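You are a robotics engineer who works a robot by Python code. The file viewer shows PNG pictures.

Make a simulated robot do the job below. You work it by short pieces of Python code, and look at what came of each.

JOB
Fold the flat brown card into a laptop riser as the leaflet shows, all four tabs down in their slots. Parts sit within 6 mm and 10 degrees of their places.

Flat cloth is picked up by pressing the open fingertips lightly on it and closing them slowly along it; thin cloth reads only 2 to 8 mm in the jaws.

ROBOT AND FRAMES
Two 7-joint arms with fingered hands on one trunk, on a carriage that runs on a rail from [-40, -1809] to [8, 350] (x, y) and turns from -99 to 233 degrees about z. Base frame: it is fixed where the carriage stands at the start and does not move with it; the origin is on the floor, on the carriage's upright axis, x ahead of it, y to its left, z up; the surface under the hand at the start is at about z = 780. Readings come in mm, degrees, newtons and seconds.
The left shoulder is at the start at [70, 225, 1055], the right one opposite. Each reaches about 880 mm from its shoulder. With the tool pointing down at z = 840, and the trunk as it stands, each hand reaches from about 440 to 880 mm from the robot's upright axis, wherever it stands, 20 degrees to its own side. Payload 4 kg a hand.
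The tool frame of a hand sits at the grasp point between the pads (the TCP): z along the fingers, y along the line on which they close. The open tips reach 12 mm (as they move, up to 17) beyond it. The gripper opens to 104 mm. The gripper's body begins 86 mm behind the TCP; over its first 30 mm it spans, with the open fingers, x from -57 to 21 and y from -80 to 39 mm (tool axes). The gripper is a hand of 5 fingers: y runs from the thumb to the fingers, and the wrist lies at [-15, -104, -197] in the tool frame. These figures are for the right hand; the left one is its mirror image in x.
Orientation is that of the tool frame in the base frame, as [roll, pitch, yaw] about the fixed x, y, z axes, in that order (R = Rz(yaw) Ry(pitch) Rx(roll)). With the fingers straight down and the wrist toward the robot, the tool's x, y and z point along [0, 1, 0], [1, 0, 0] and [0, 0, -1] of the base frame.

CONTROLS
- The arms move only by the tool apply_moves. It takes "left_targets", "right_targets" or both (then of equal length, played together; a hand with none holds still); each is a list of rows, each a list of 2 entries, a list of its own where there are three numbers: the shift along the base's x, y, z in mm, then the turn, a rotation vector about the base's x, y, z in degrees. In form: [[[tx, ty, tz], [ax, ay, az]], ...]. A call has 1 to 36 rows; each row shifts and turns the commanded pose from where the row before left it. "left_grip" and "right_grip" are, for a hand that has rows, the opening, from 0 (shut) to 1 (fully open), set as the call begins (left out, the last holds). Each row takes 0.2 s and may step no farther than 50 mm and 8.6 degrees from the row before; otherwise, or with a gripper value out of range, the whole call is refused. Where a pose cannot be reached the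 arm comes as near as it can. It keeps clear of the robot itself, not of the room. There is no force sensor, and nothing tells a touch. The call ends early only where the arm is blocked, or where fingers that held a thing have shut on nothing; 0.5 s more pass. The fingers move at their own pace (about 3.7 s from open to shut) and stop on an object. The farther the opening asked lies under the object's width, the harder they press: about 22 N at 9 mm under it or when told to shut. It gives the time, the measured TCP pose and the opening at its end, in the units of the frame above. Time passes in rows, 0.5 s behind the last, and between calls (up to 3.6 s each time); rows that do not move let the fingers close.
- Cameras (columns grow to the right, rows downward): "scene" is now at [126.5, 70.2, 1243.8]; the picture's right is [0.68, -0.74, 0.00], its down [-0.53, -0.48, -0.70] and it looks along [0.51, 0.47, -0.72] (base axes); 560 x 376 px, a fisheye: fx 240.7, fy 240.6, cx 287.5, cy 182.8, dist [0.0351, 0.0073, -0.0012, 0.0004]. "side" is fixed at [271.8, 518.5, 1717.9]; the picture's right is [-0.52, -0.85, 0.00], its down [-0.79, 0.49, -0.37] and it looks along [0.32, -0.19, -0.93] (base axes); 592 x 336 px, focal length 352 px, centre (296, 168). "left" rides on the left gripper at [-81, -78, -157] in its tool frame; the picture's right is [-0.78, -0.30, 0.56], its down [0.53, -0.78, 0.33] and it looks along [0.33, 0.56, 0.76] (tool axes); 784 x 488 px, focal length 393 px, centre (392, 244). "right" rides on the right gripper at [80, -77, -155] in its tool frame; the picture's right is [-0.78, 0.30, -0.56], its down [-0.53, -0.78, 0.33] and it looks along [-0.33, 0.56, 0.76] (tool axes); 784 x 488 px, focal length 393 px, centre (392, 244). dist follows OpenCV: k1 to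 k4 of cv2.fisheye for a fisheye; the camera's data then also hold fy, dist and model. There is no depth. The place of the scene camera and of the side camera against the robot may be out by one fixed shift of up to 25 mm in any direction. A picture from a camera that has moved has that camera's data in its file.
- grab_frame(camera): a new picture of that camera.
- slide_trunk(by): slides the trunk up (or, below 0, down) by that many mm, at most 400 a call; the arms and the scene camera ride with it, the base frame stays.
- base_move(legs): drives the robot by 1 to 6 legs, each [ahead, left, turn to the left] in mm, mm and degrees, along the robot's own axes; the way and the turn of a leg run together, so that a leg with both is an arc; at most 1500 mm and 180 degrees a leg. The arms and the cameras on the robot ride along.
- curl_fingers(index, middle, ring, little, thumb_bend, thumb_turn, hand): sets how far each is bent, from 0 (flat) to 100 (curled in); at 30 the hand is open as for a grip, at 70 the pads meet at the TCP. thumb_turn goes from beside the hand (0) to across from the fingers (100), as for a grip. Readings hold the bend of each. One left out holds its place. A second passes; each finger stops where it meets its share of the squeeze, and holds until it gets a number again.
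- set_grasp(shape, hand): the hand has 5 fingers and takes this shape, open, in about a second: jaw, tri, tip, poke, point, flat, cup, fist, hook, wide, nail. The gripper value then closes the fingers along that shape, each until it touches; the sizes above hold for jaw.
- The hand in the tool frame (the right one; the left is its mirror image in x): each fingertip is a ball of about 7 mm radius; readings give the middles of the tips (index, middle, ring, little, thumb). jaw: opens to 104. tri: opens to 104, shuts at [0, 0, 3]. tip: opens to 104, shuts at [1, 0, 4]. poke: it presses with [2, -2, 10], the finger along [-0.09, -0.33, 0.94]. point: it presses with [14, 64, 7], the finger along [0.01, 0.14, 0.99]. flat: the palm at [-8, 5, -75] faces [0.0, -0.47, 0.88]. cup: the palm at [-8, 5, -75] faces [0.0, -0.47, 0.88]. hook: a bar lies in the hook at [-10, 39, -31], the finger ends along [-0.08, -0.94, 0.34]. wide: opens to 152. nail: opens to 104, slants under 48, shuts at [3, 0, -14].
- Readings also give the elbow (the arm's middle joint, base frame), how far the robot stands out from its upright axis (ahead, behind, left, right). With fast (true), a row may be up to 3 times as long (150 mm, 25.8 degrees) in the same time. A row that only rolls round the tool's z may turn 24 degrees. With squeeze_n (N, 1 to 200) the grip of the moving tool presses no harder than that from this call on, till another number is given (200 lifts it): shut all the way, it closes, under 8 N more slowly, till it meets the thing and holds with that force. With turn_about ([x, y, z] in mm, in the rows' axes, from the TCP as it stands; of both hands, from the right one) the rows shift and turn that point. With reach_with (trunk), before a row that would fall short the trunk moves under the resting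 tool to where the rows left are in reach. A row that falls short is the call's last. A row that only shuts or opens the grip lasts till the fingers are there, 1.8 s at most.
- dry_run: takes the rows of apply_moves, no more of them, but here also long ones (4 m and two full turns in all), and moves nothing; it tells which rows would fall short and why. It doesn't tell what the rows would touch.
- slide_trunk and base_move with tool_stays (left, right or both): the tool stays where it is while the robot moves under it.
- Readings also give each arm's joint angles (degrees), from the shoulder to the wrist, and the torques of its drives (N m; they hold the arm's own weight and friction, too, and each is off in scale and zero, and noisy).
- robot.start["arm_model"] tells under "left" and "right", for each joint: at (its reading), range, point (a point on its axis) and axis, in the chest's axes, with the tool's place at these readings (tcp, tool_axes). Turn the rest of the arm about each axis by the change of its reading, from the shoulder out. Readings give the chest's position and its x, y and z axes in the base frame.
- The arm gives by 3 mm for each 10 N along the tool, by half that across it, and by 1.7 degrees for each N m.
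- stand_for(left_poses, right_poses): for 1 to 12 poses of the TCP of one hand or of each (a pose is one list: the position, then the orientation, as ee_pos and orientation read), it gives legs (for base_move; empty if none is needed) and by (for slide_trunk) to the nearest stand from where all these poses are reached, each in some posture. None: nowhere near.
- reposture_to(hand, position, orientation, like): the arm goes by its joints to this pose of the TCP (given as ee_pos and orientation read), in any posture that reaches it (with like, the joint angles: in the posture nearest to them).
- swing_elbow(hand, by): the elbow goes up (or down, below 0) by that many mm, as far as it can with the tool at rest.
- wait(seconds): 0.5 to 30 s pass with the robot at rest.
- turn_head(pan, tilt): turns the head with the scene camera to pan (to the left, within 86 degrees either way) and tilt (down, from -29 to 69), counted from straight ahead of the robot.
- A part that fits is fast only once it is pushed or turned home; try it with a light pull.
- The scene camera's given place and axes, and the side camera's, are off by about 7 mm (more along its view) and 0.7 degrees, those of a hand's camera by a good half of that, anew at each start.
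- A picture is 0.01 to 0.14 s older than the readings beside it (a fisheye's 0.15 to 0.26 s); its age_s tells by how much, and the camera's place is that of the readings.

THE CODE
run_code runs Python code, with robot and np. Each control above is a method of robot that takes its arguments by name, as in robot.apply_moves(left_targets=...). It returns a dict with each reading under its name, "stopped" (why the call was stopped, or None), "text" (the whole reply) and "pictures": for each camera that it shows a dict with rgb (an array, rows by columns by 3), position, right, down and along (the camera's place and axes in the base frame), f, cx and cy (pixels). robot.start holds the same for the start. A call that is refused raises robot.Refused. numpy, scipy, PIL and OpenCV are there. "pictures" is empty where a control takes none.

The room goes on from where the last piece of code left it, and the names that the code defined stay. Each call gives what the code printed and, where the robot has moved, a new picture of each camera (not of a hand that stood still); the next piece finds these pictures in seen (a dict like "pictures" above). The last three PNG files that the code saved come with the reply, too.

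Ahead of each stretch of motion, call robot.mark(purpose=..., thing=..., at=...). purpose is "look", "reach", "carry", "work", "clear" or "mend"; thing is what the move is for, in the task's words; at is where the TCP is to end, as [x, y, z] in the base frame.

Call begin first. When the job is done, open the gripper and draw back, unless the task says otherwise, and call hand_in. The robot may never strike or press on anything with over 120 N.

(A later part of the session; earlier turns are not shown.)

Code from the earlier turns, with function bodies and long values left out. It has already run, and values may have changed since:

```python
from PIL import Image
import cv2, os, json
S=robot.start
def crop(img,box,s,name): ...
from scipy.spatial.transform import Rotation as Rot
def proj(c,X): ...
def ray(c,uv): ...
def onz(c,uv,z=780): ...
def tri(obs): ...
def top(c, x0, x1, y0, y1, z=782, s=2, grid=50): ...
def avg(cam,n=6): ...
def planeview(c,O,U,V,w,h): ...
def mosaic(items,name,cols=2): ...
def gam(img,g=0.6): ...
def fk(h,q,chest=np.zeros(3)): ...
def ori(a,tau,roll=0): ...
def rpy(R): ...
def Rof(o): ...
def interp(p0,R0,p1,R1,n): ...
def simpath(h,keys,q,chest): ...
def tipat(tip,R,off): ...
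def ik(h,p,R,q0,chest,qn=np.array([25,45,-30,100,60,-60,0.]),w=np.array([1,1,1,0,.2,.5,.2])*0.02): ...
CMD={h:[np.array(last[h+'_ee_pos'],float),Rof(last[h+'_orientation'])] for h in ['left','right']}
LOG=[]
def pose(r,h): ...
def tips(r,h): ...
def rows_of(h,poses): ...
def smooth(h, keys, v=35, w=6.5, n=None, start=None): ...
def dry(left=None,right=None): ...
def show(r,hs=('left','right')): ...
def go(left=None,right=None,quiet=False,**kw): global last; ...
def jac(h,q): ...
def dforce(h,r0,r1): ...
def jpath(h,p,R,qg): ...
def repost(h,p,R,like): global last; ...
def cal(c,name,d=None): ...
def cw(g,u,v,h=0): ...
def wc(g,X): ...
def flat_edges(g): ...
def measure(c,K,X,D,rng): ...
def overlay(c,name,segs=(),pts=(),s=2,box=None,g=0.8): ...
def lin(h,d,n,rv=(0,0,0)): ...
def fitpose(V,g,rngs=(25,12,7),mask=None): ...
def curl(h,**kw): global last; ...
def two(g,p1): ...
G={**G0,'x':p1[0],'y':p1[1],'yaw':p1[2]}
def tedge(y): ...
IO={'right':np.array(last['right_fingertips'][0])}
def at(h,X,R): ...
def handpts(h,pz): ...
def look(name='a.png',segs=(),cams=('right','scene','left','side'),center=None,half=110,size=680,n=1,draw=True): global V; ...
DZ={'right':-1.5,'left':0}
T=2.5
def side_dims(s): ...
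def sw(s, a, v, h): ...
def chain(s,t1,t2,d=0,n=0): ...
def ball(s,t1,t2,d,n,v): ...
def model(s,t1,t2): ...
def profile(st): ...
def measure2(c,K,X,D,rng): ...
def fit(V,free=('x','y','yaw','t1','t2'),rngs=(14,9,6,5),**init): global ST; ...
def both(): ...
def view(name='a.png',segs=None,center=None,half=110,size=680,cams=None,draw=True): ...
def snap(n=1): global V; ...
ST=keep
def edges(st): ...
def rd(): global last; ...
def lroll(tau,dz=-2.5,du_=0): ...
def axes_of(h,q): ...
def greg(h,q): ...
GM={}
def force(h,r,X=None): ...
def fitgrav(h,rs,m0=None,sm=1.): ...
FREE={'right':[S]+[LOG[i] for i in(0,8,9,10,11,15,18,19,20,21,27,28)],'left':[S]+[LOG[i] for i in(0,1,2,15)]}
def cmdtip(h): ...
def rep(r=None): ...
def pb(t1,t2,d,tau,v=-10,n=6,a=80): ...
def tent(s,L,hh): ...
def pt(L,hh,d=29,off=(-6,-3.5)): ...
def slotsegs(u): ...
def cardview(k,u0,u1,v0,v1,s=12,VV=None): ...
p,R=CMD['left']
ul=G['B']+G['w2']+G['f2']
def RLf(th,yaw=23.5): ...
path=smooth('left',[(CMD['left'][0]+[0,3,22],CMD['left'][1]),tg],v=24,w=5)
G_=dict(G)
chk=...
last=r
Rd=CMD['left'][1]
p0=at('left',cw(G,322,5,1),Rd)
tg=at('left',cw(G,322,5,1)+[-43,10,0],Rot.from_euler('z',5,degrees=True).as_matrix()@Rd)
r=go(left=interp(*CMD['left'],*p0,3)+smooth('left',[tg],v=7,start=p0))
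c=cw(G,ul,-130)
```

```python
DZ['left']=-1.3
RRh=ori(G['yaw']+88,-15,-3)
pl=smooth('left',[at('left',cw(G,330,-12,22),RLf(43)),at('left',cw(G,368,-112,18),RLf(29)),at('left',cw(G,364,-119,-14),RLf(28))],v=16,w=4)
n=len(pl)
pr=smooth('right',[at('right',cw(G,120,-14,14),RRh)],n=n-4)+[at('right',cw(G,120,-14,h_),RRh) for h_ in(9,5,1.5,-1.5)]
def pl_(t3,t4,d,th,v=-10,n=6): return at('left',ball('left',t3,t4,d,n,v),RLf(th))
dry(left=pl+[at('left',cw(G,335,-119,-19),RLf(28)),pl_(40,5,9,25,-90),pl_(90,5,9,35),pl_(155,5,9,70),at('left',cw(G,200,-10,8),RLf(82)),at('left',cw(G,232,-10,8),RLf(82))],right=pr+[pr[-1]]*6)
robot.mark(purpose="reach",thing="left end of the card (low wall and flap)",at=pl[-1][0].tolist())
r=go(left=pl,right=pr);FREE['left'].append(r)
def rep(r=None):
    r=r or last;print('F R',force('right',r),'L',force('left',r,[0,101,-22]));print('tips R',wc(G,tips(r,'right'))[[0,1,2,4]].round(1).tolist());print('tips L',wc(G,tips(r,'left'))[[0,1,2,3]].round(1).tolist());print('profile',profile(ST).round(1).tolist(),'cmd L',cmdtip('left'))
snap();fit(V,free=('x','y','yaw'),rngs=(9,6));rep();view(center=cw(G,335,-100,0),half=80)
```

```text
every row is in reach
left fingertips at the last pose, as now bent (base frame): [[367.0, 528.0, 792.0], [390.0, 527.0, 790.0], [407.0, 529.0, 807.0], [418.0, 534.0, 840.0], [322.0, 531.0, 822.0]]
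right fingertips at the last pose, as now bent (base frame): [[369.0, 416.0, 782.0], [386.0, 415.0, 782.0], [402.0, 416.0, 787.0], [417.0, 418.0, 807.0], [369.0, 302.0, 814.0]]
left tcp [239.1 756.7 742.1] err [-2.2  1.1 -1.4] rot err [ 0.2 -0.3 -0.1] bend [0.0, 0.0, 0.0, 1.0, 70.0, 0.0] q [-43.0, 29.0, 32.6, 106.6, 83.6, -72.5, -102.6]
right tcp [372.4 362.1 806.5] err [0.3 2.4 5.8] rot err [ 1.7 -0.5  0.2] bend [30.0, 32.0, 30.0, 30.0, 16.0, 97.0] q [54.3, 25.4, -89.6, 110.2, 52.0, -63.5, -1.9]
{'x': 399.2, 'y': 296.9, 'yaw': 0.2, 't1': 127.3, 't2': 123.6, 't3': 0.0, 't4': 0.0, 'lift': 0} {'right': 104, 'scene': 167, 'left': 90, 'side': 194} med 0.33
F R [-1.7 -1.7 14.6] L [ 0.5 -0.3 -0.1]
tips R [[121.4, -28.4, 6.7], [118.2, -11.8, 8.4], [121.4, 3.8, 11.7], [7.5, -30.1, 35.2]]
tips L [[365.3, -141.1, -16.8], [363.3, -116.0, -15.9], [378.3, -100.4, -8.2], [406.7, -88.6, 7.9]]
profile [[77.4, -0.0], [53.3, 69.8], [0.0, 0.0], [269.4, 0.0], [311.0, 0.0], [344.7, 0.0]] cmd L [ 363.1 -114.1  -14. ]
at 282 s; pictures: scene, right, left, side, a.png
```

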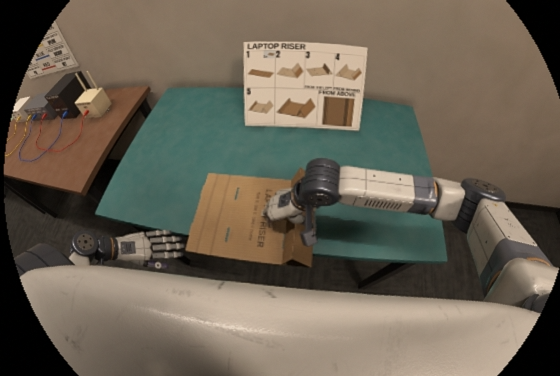

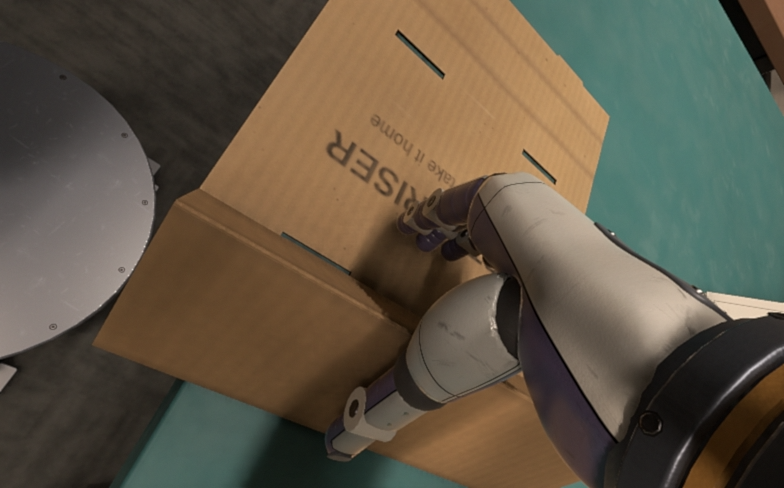

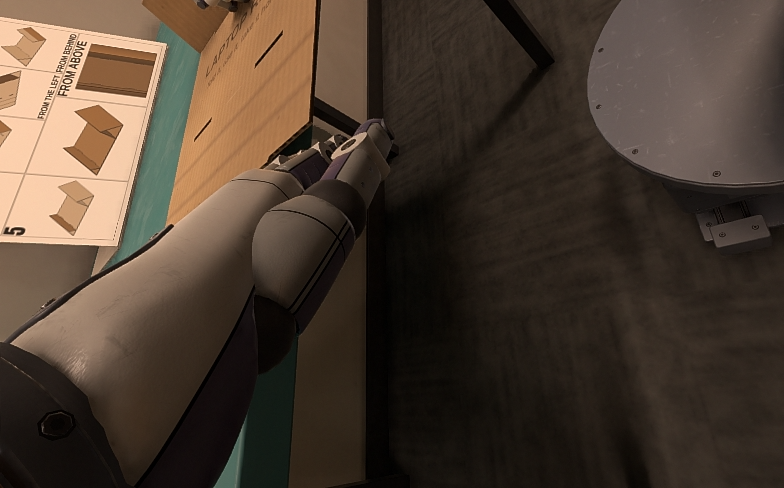

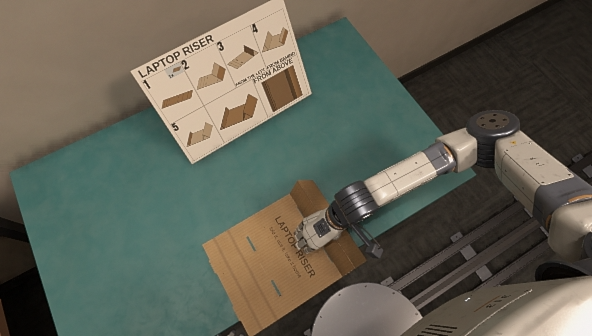

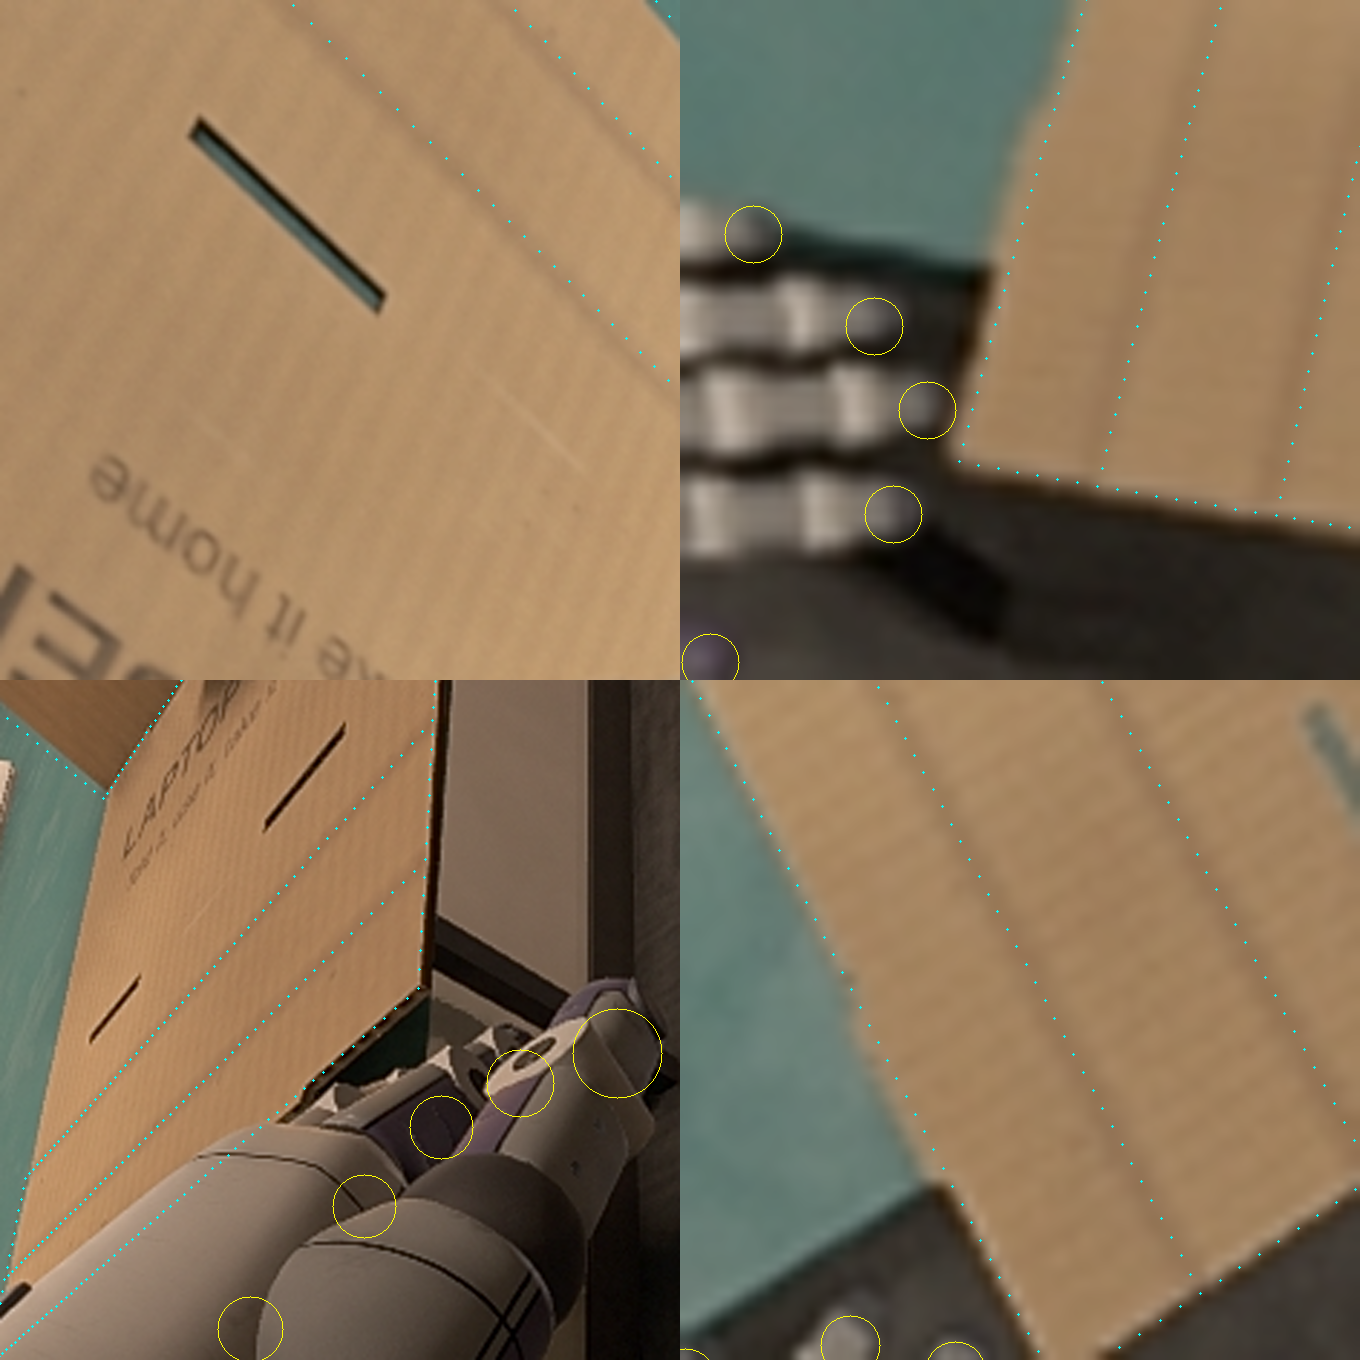

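```python
print(last['right_fingertips'])
def pl_(t3,t4,d,th,v=-8,n=6,yaw=23.5): return at('left',ball('left',t3,t4,d,n,v),RLf(th,yaw))
pl=smooth('left',[at('left',cw(G,356,-114,-18),RLf(28)),at('left',cw(G,336,-114,-18.5),RLf(28))],v=8)
pr=lin('right',[0,-1,-5],len(pl))
r=go(left=pl,right=pr);rep()
ts=[1,4,8,13,19,25,31,37,43,49,54,58]
pl=[pl_(t,np.interp(t,[0,15],[0,4]),np.interp(t,[0,25,60],[8.5,13.5,10]),np.interp(t,[0,25,75],[28,25,15]),-114,np.interp(t,[0,25,45,90],[14,9,9.5,7])) for t in ts]
robot.mark(purpose="work",thing="low wall of the card: fold it up (step 4)",at=pl_(154,5,8,70)[0].tolist())
r=go(left=pl)
FL=('x','y','yaw','t3','t4')
snap();fit(V,free=FL,t3=56,t4=4,rngs=(12,8,5,4));rep();view(center=cw(G,290,-80,30),half=100)
```

```text
[[5.5, 58.1, 2.9], [-11.3, 55.7, 2.8], [-26.9, 58.9, -0.4], [-43.5, 57.0, -18.5], [0.1, -59.1, 1.6]]
left tcp [239.9 729.2 738.8] err [-0.2  1.3 -0.2] rot err [-0.1 -0.   0.5] bend [0.0, 2.0, 0.0, 1.0, 70.0, 0.0] q [-43.6, 26.5, 30.2, 110.4, 80.1, -70.0, -99.1]
right tcp [373.5 363.9 805.3] err [1.4 5.2 9.6] rot err [ 2.8 -1.   0.2] bend [30.0, 31.0, 30.0, 30.0, 15.0, 98.0] q [53.8, 25.9, -89.5, 110.4, 51.4, -62.3, -2.1]
F R [-1.1 -0.  21.3] L [ 5.1 -0.6 -0.2]
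tips R [[123.4, -27.2, 6.5], [123.5, -9.9, 7.1], [123.4, 5.0, 11.8], [9.7, -28.7, 32.7]]
tips L [[338.4, -138.1, -19.7], [340.5, -112.5, -22.4], [352.3, -97.7, -11.3], [381.1, -86.5, 4.6]]
profile [[77.4, -0.0], [53.3, 69.8], [0.0, 0.0], [269.4, 0.0], [311.0, 0.0], [344.7, 0.0]] cmd L [ 336.  -114.   -18.5]
left tcp [238.7 698.6 790.1] err [-1.5 -0.1 -1.3] rot err [0.4 0.1 0.4] bend [0.0, 2.0, 0.0, 1.0, 70.0, 0.0] q [-45.4, 26.9, 33.9, 115.7, 89.6, -75.1, -94.1]
{'x': 400.9, 'y': 301.8, 'yaw': 0.2, 't1': 127.3, 't2': 123.6, 't3': 60.5, 't4': 0.0, 'lift': 0} {'right': 89, 'scene': 160, 'left': 22, 'side': 192} med 0.40
F R [-2.2 -0.4 22. ] L [ 4.9 -0.5 -3.7]
tips R [[118.4, -29.0, 7.0], [118.3, -12.2, 6.9], [118.3, 3.1, 12.3], [4.6, -30.7, 33.0]]
tips L [[308.0, -141.1, 46.2], [309.6, -115.5, 43.2], [323.1, -100.7, 52.2], [354.0, -89.4, 63.4]]
profile [[77.4, -0.0], [53.3, 69.8], [0.0, 0.0], [269.4, 0.0], [289.9, 36.2], [306.5, 65.6]] cmd L [ 307.6 -115.7   49.5]
at 291 s; pictures: scene, right, left, side, a.png
```

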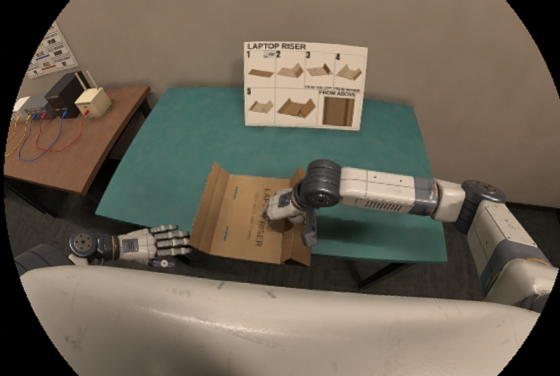

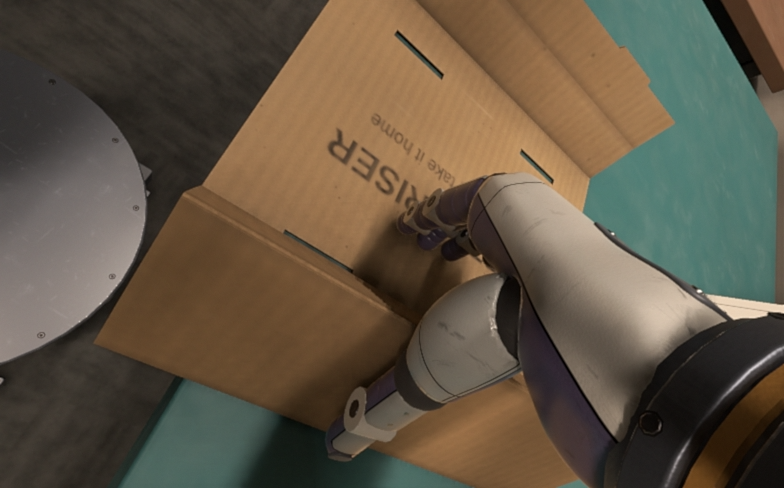

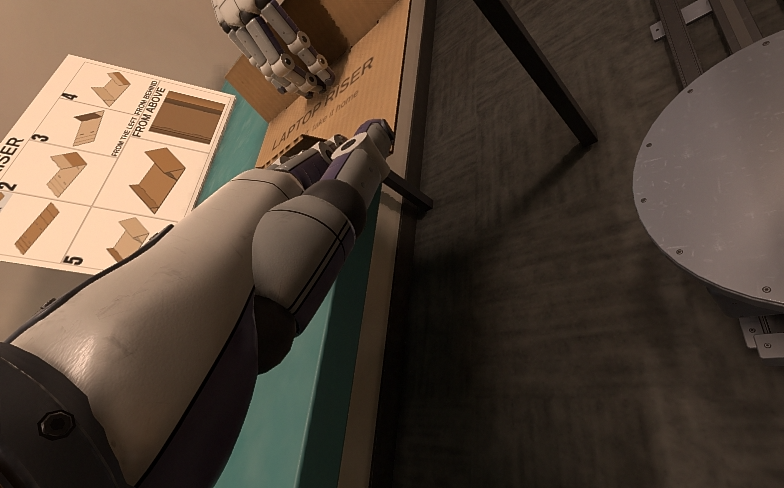

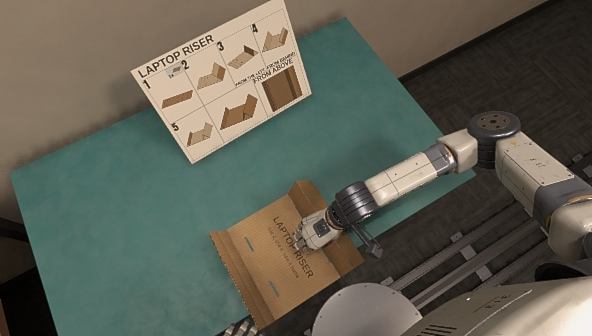

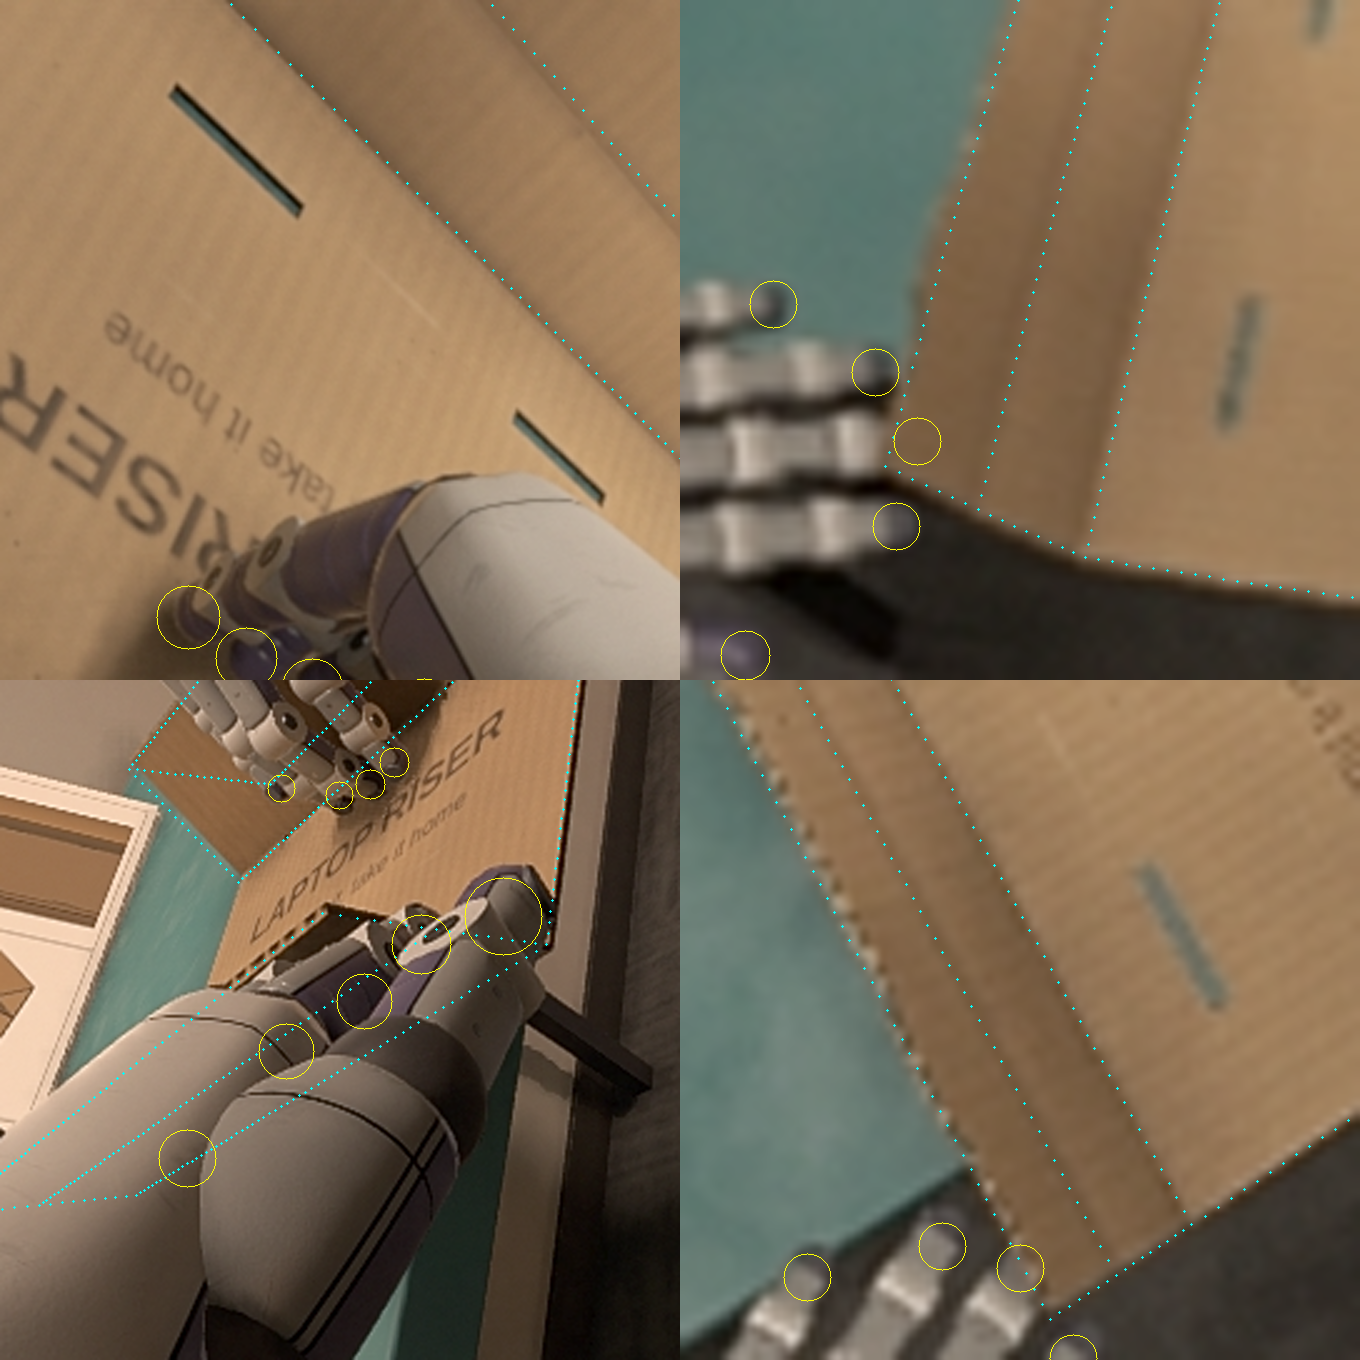

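```python
import inspect
snap(3)
fit(V,free=FL,rngs=(8,5,4))
view(center=cw(G,260,-40,20),half=150)
rep()
Image.fromarray(np.vstack([cv2.resize(V['side']['rgb'],(1184,672)),cv2.resize(V['scene']['rgb'],(1184,795))])).save('b.png')
print(last['text'])
```

```text
{'x': 401.0, 'y': 301.8, 'yaw': 0.2, 't1': 127.3, 't2': 123.6, 't3': 62.6, 't4': 2.0, 'lift': 0} {'right': 76, 'scene': 162, 'left': 24, 'side': 192} med 0.46
F R [-2.2 -0.4 22. ] L [ 4.9 -0.5 -3.7]
tips R [[118.3, -29.1, 7.0], [118.3, -12.3, 6.9], [118.2, 3.0, 12.3], [4.5, -30.8, 33.0]]
tips L [[307.9, -141.2, 46.2], [309.6, -115.7, 43.2], [323.0, -100.8, 52.2], [353.9, -89.5, 63.4]]
profile [[77.4, -0.0], [53.3, 69.8], [0.0, 0.0], [269.4, 0.0], [288.5, 37.0], [303.0, 67.4]] cmd L [ 307.5 -115.8   49.5]
clock: 289.1
left_ee_pos: [238.7, 698.6, 790.1]
left_orientation: [169.4, -7.3, 23.0]
left_finger_gap: 0.0
left_shape: flat
left_bend: [0.0, 2.0, 0.0, 1.0, 70.0, 0.0]
left_fingertips: [[-11.5, 96.1, -23.9], [12.1, 103.2, -16.4], [32.0, 97.9, -24.1], [55.6, 75.7, -36.6], [-40.2, 56.7, -47.8]]
left_joint angles: [-45.4, 26.9, 33.9, 115.7, 89.6, -75.1, -94.1]
left_joint torques: [-1.41, 5.27, 2.16, 7.53, 2.68, -0.42, 0.12]
left_elbow: [-124.0, 731.1, 1015.0]
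right_ee_pos: [373.3, 363.7, 805.7]
right_orientation: [-167.9, 3.9, 177.4]
right_finger_gap: 97.9
right_shape: jaw
right_bend: [30.0, 30.0, 30.0, 30.0, 15.0, 98.0]
right_fingertips: [[5.5, 58.1, 2.9], [-11.3, 59.1, 4.0], [-26.9, 58.9, -0.4], [-43.5, 57.0, -18.5], [-0.2, -58.5, 1.7]]
right_joint angles: [53.8, 26.0, -89.4, 110.5, 51.4, -62.2, -2.2]
right_joint torques: [5.48, 2.21, -0.84, -0.74, -0.05, -1.68, -0.12]
right_elbow: [332.1, -14.0, 1051.0]
left joints allow a turn about the tool's z of: [170.0, -80.0]
trunk travel left (down, up): [-730.0, 210.0]
robot x, y, heading: [5.8, 343.6, 0.2]
stands out: [426.0, 228.0, 545.0, 2374.0]
chest position: [5.8, 342.3, 1233.8]
chest axes: [[1.0, 0.001, 0.0016], [-0.001, 1.0, -0.0001], [-0.0016, 0.0001, 1.0]]
head pan, tilt: [5.0, 58.0]
at 298 s; pictures: a.png, b.png
```

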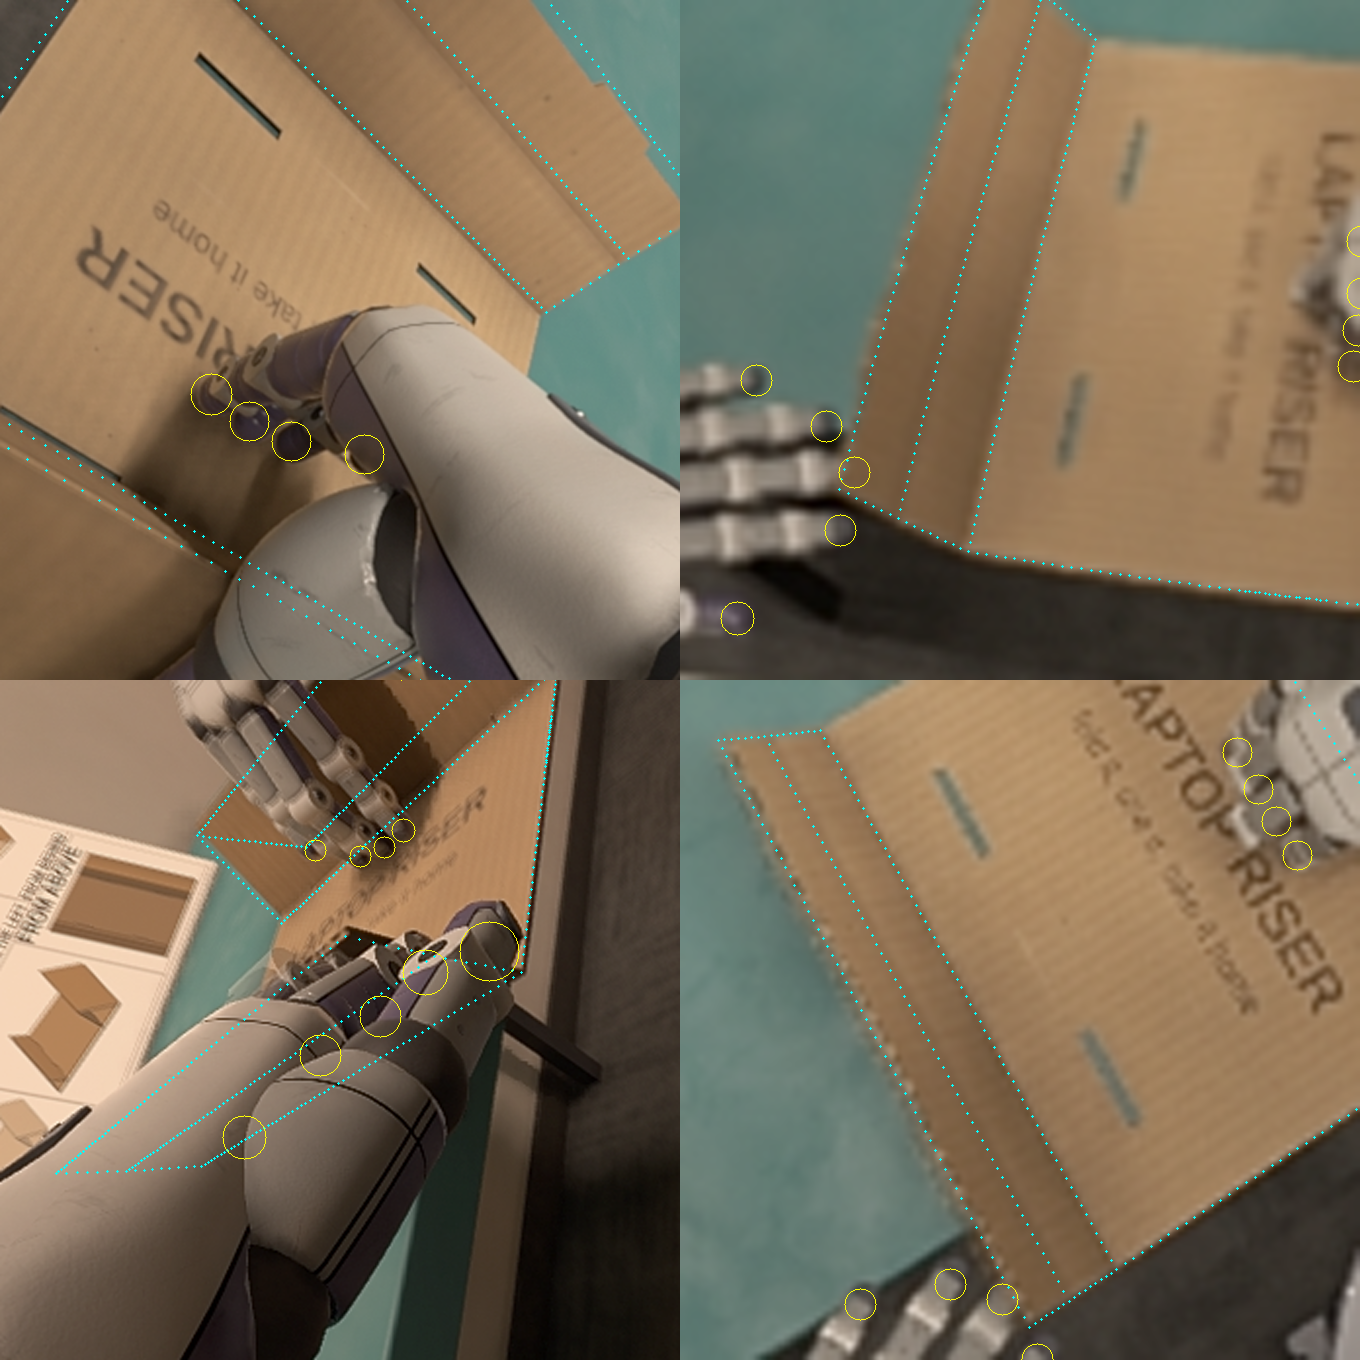

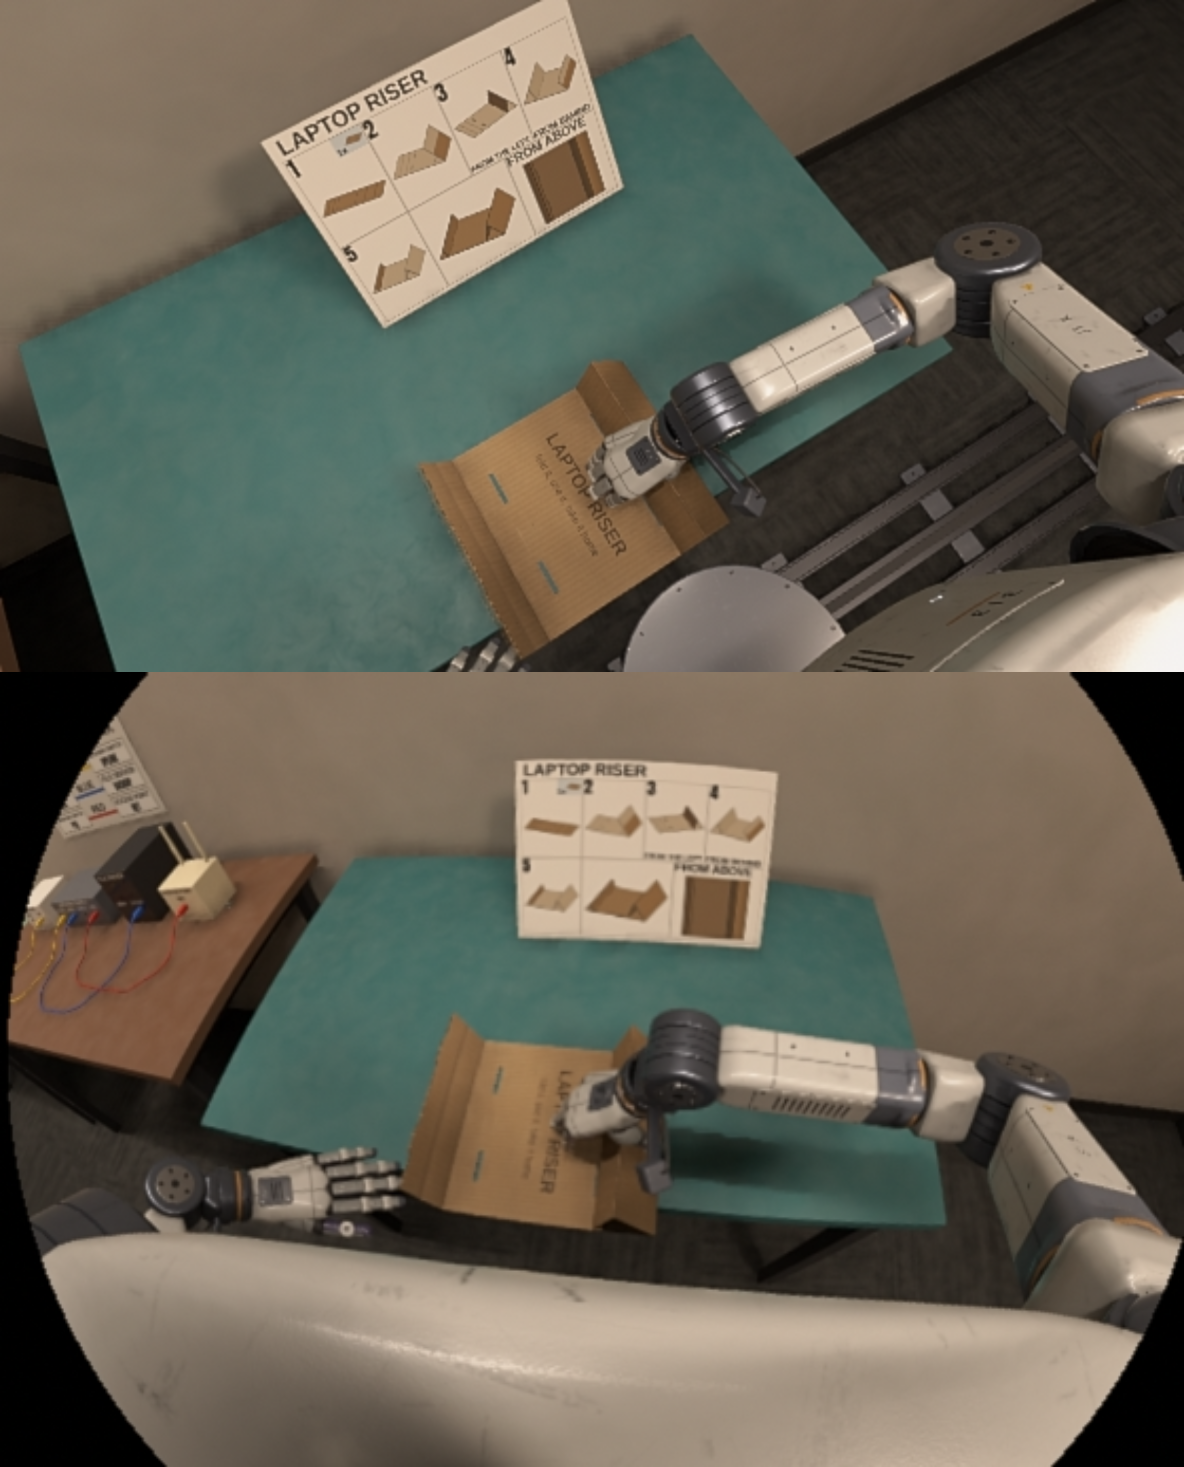

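```python
print(T,FREE.keys() if isinstance(FREE,dict) else FREE)
FT=np.array(last['left_fingertips']);FT[1]=IO['left']
keys=[pl_(78,2,11,20,v=-114,n=7,yaw=12),pl_(92,3,9,32,v=-92,n=6,yaw=12),pl_(108,3,8,43,v=-55,n=6,yaw=18)]
ps=smooth('left',keys,v=9,w=3.5)
for p,R in ps:
    t=wc(G,p+FT@R.T);cam=p+R@np.array([-81,-78,-157.]);wr=p+R@np.array([15,-104,-197.])
    print(t[0].round(0),t[1].round(0),t[2].round(0),t[4].round(0),'cam',cam.round(0),'wr',wr.round(0))
dry(left=ps)
```

```text
2.5 dict_keys(['right', 'left'])
[ 307. -140.   49.] [ 306. -116.   50.] [321. -99.  55.] [ 336. -184.   62.] cam [112. 761. 921.] wr [185. 825. 967.]
[ 305. -140.   51.] [ 303. -115.   52.] [317. -98.  56.] [ 335. -183.   64.] cam [119. 763. 926.] wr [194. 824. 971.]
[ 302. -139.   54.] [ 298. -115.   55.] [312. -97.  59.] [ 334. -180.   68.] cam [130. 766. 933.] wr [209. 823. 977.]
[ 299. -139.   58.] [ 294. -114.   58.] [307. -96.  62.] [ 333. -178.   73.] cam [141. 769. 940.] wr [223. 821. 983.]
[ 295. -137.   61.] [ 290. -112.   60.] [302. -94.  64.] [ 331. -174.   77.] cam [150. 767. 948.] wr [235. 816. 991.]
[ 291. -132.   62.] [ 286. -108.   62.] [298. -89.  66.] [ 326. -169.   80.] cam [154. 758. 957.] wr [ 240.  805. 1003.]
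[ 288. -127.   64.] [ 282. -103.   63.] [294. -84.  69.] [ 321. -165.   84.] cam [159. 749. 967.] wr [ 244.  794. 1015.]
[ 284. -122.   66.] [279. -98.  65.] [290. -79.  71.] [ 317. -160.   87.] cam [164. 740. 976.] wr [ 249.  782. 1026.]
[ 280. -117.   67.] [275. -93.  66.] [286. -74.  72.] [ 312. -155.   90.] cam [169. 730. 984.] wr [ 255.  770. 1036.]
[ 276. -110.   68.] [271. -86.  66.] [282. -67.  73.] [ 306. -149.   91.] cam [173. 719. 989.] wr [ 257.  758. 1043.]
[ 272. -103.   68.] [268. -79.  67.] [279. -60.  74.] [ 301. -142.   92.] cam [176. 707. 993.] wr [ 258.  745. 1050.]
[267. -95.  68.] [264. -71.  67.] [275. -53.  75.] [ 295. -135.   92.] cam [179. 695. 997.] wr [ 260.  732. 1056.]
[263. -88.  67.] [259. -63.  66.] [271. -45.  75.] [ 288. -128.   92.] cam [183. 682. 999.] wr [ 263.  719. 1061.]
[260. -82.  66.] [257. -58.  66.] [268. -40.  75.] [ 284. -123.   92.] cam [ 186.  674. 1001.] wr [ 264.  709. 1064.]
[258. -79.  66.] [255. -55.  65.] [266. -38.  75.] [ 282. -121.   92.] cam [ 187.  669. 1001.] wr [ 265.  705. 1065.]
every row is in reach
left fingertips at the last pose, as now bent (base frame): [[319.0, 560.0, 849.0], [344.0, 557.0, 847.0], [362.0, 568.0, 858.0], [375.0, 591.0, 879.0], [279.0, 583.0, 874.0]]
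at 301 s; pictures: scene, side
```

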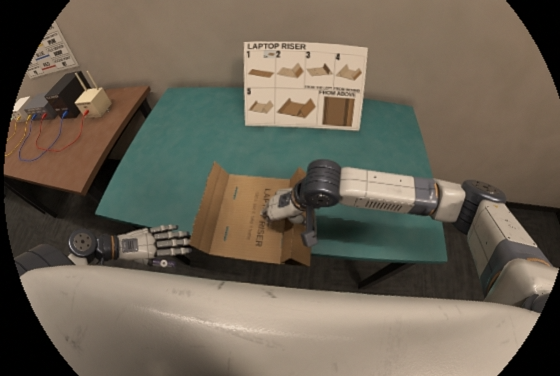

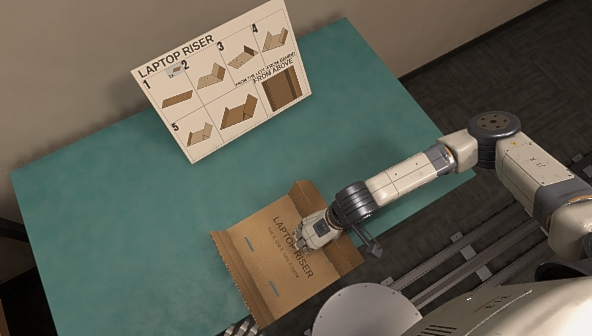

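```python
robot.mark(purpose='work',thing='low wall of the brown card: fold it up (step 4)',at=list(map(float,ps[-1][0])))
go(left=ps)
snap(2)
fit(V,free=FL,rngs=(12,8,5,4),t3=106,t4=3)
view(center=cw(G,250,-30,20),half=150)
rep()
```

```text
left tcp [306.4 657.5 852.1] err [-1.9 -1.   1. ] rot err [-0.2 -0.3 -0.2] bend [0.0, 0.0, 0.0, 1.0, 70.0, 0.0] q [-31.3, 41.2, 16.5, 135.3, 58.5, -80.1, -59.8]
{'x': 400.9, 'y': 300.3, 'yaw': 0.3, 't1': 127.3, 't2': 123.6, 't3': 117.8, 't4': -34.7, 'lift': 0} {'right': 59, 'scene': 84, 'left': 30, 'side': 137} med 0.27
F R [-4.1 -0.5 23.5] L [ 4.  -0.5  1. ]
tips R [[118.4, -27.2, 7.4], [118.3, -10.3, 7.3], [118.3, 5.0, 12.7], [4.6, -28.9, 33.4]]
tips L [[258.6, -81.5, 67.5], [249.7, -56.7, 68.7], [266.5, -39.7, 76.6], [289.1, -25.1, 98.5]]
profile [[77.4, -0.0], [53.3, 69.8], [0.0, 0.0], [269.4, 0.0], [250.0, 36.8], [254.1, 70.3]] cmd L [256.7 -54.7  65.4]
at 309 s; pictures: scene, left, side, a.png
```

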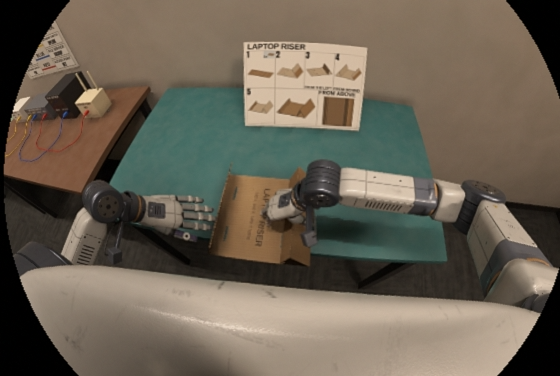

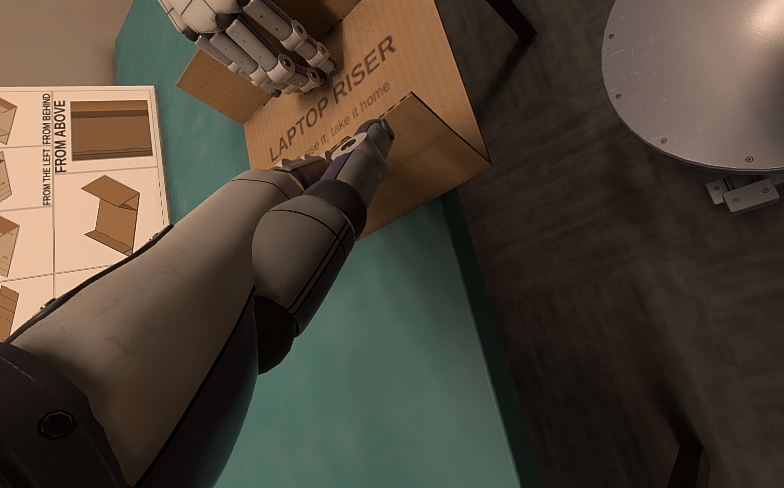

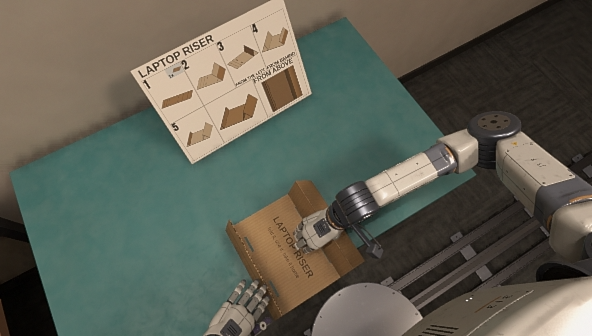

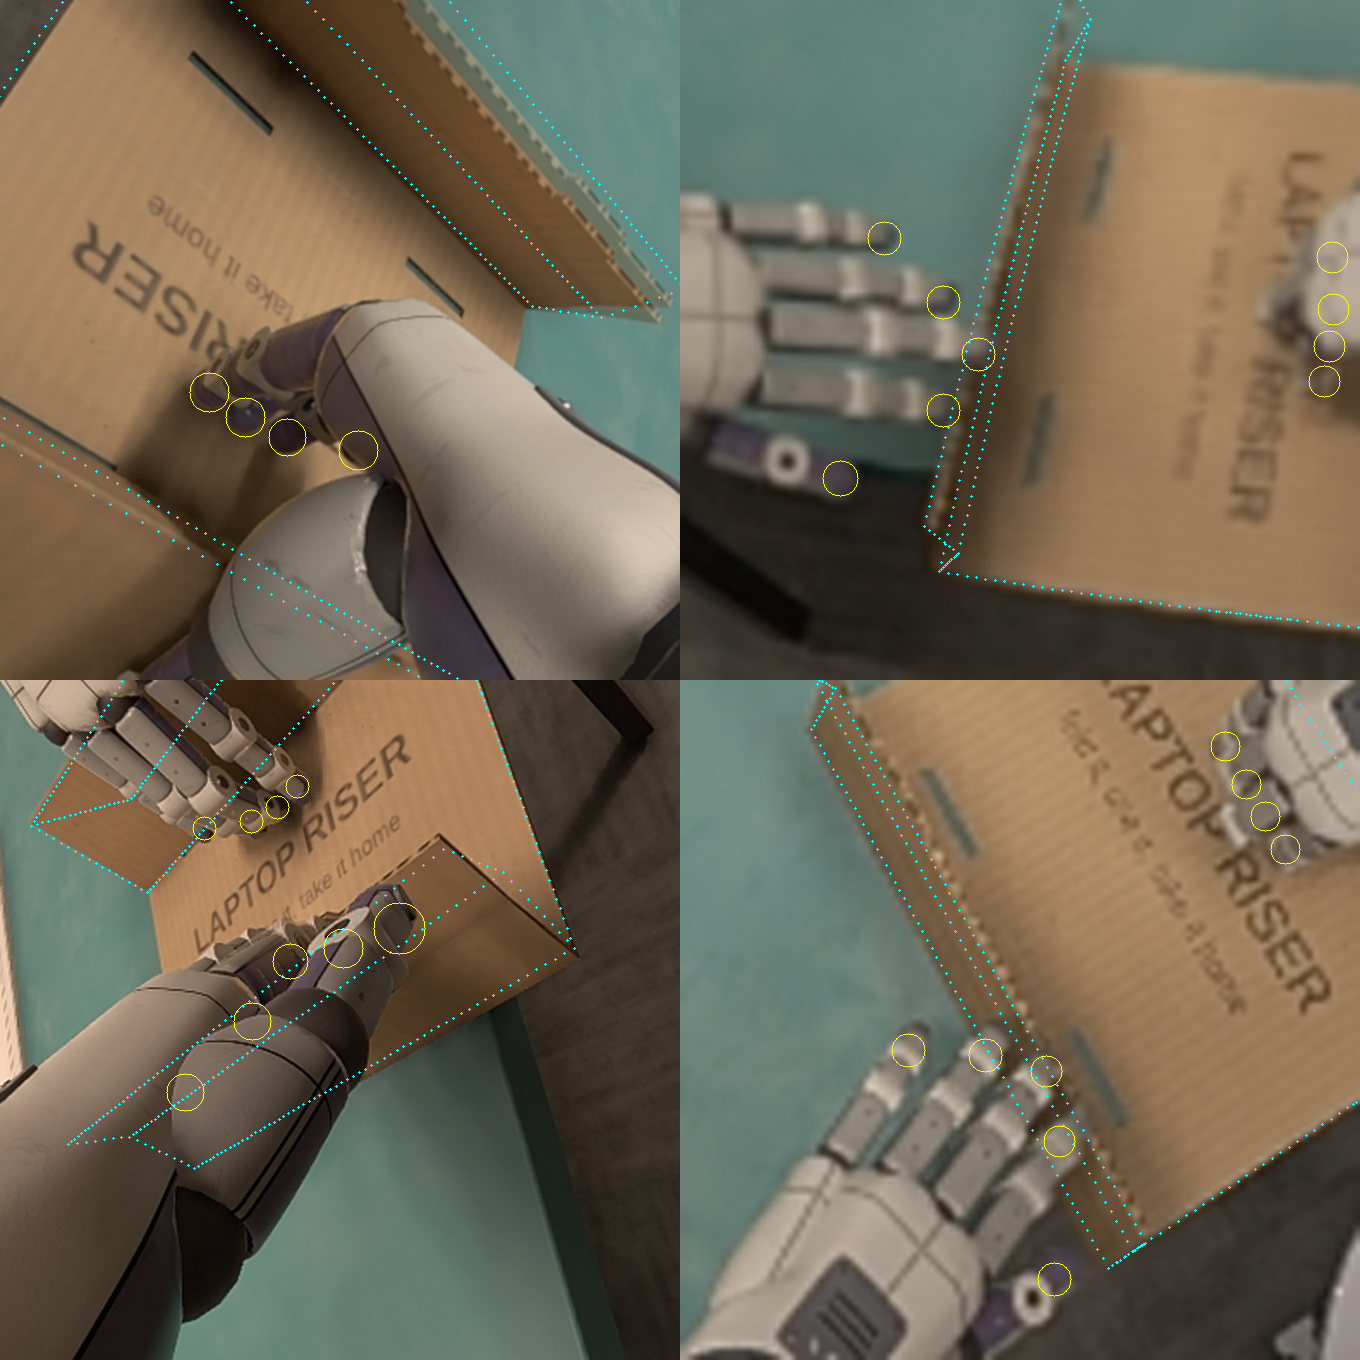

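```python
fit(V,free=('x','y','yaw','t3'),rngs=(12,8,5,4),t3=113,t4=4)
fit(V,free=FL,rngs=(4,4))
view(center=cw(G,250,-30,20),half=150)
rep();print(last['left_fingertips'],last['left_bend'])
```

```text
{'x': 400.9, 'y': 300.5, 'yaw': 0.3, 't1': 127.3, 't2': 123.6, 't3': 117.6, 't4': 4, 'lift': 0} {'right': 55, 'scene': 84, 'left': 30, 'side': 138} med 0.30
{'x': 400.9, 'y': 300.6, 'yaw': 0.3, 't1': 127.3, 't2': 123.6, 't3': 118.0, 't4': -4.9, 'lift': 0} {'right': 53, 'scene': 84, 'left': 30, 'side': 138} med 0.29
F R [-4.1 -0.5 23.5] L [ 4.  -0.5  1. ]
tips R [[118.2, -27.2, 7.4], [118.1, -10.3, 7.3], [118.1, 5.0, 12.7], [4.4, -28.9, 33.4]]
tips L [[258.3, -81.5, 67.5], [249.5, -56.7, 68.7], [266.3, -39.7, 76.6], [288.9, -25.1, 98.5]]
profile [[77.4, -0.0], [53.3, 69.8], [0.0, 0.0], [269.4, 0.0], [249.8, 36.8], [236.7, 67.8]] cmd L [256.5 -54.7  65.4]
[[-11.5, 96.1, -23.9], [10.4, 110.8, -23.7], [32.0, 97.9, -24.1], [55.6, 75.7, -36.6], [-40.2, 56.7, -47.8]] [0.0, 0.0, 0.0, 1.0, 70.0, 0.0]
at 309 s; pictures: a.png
```

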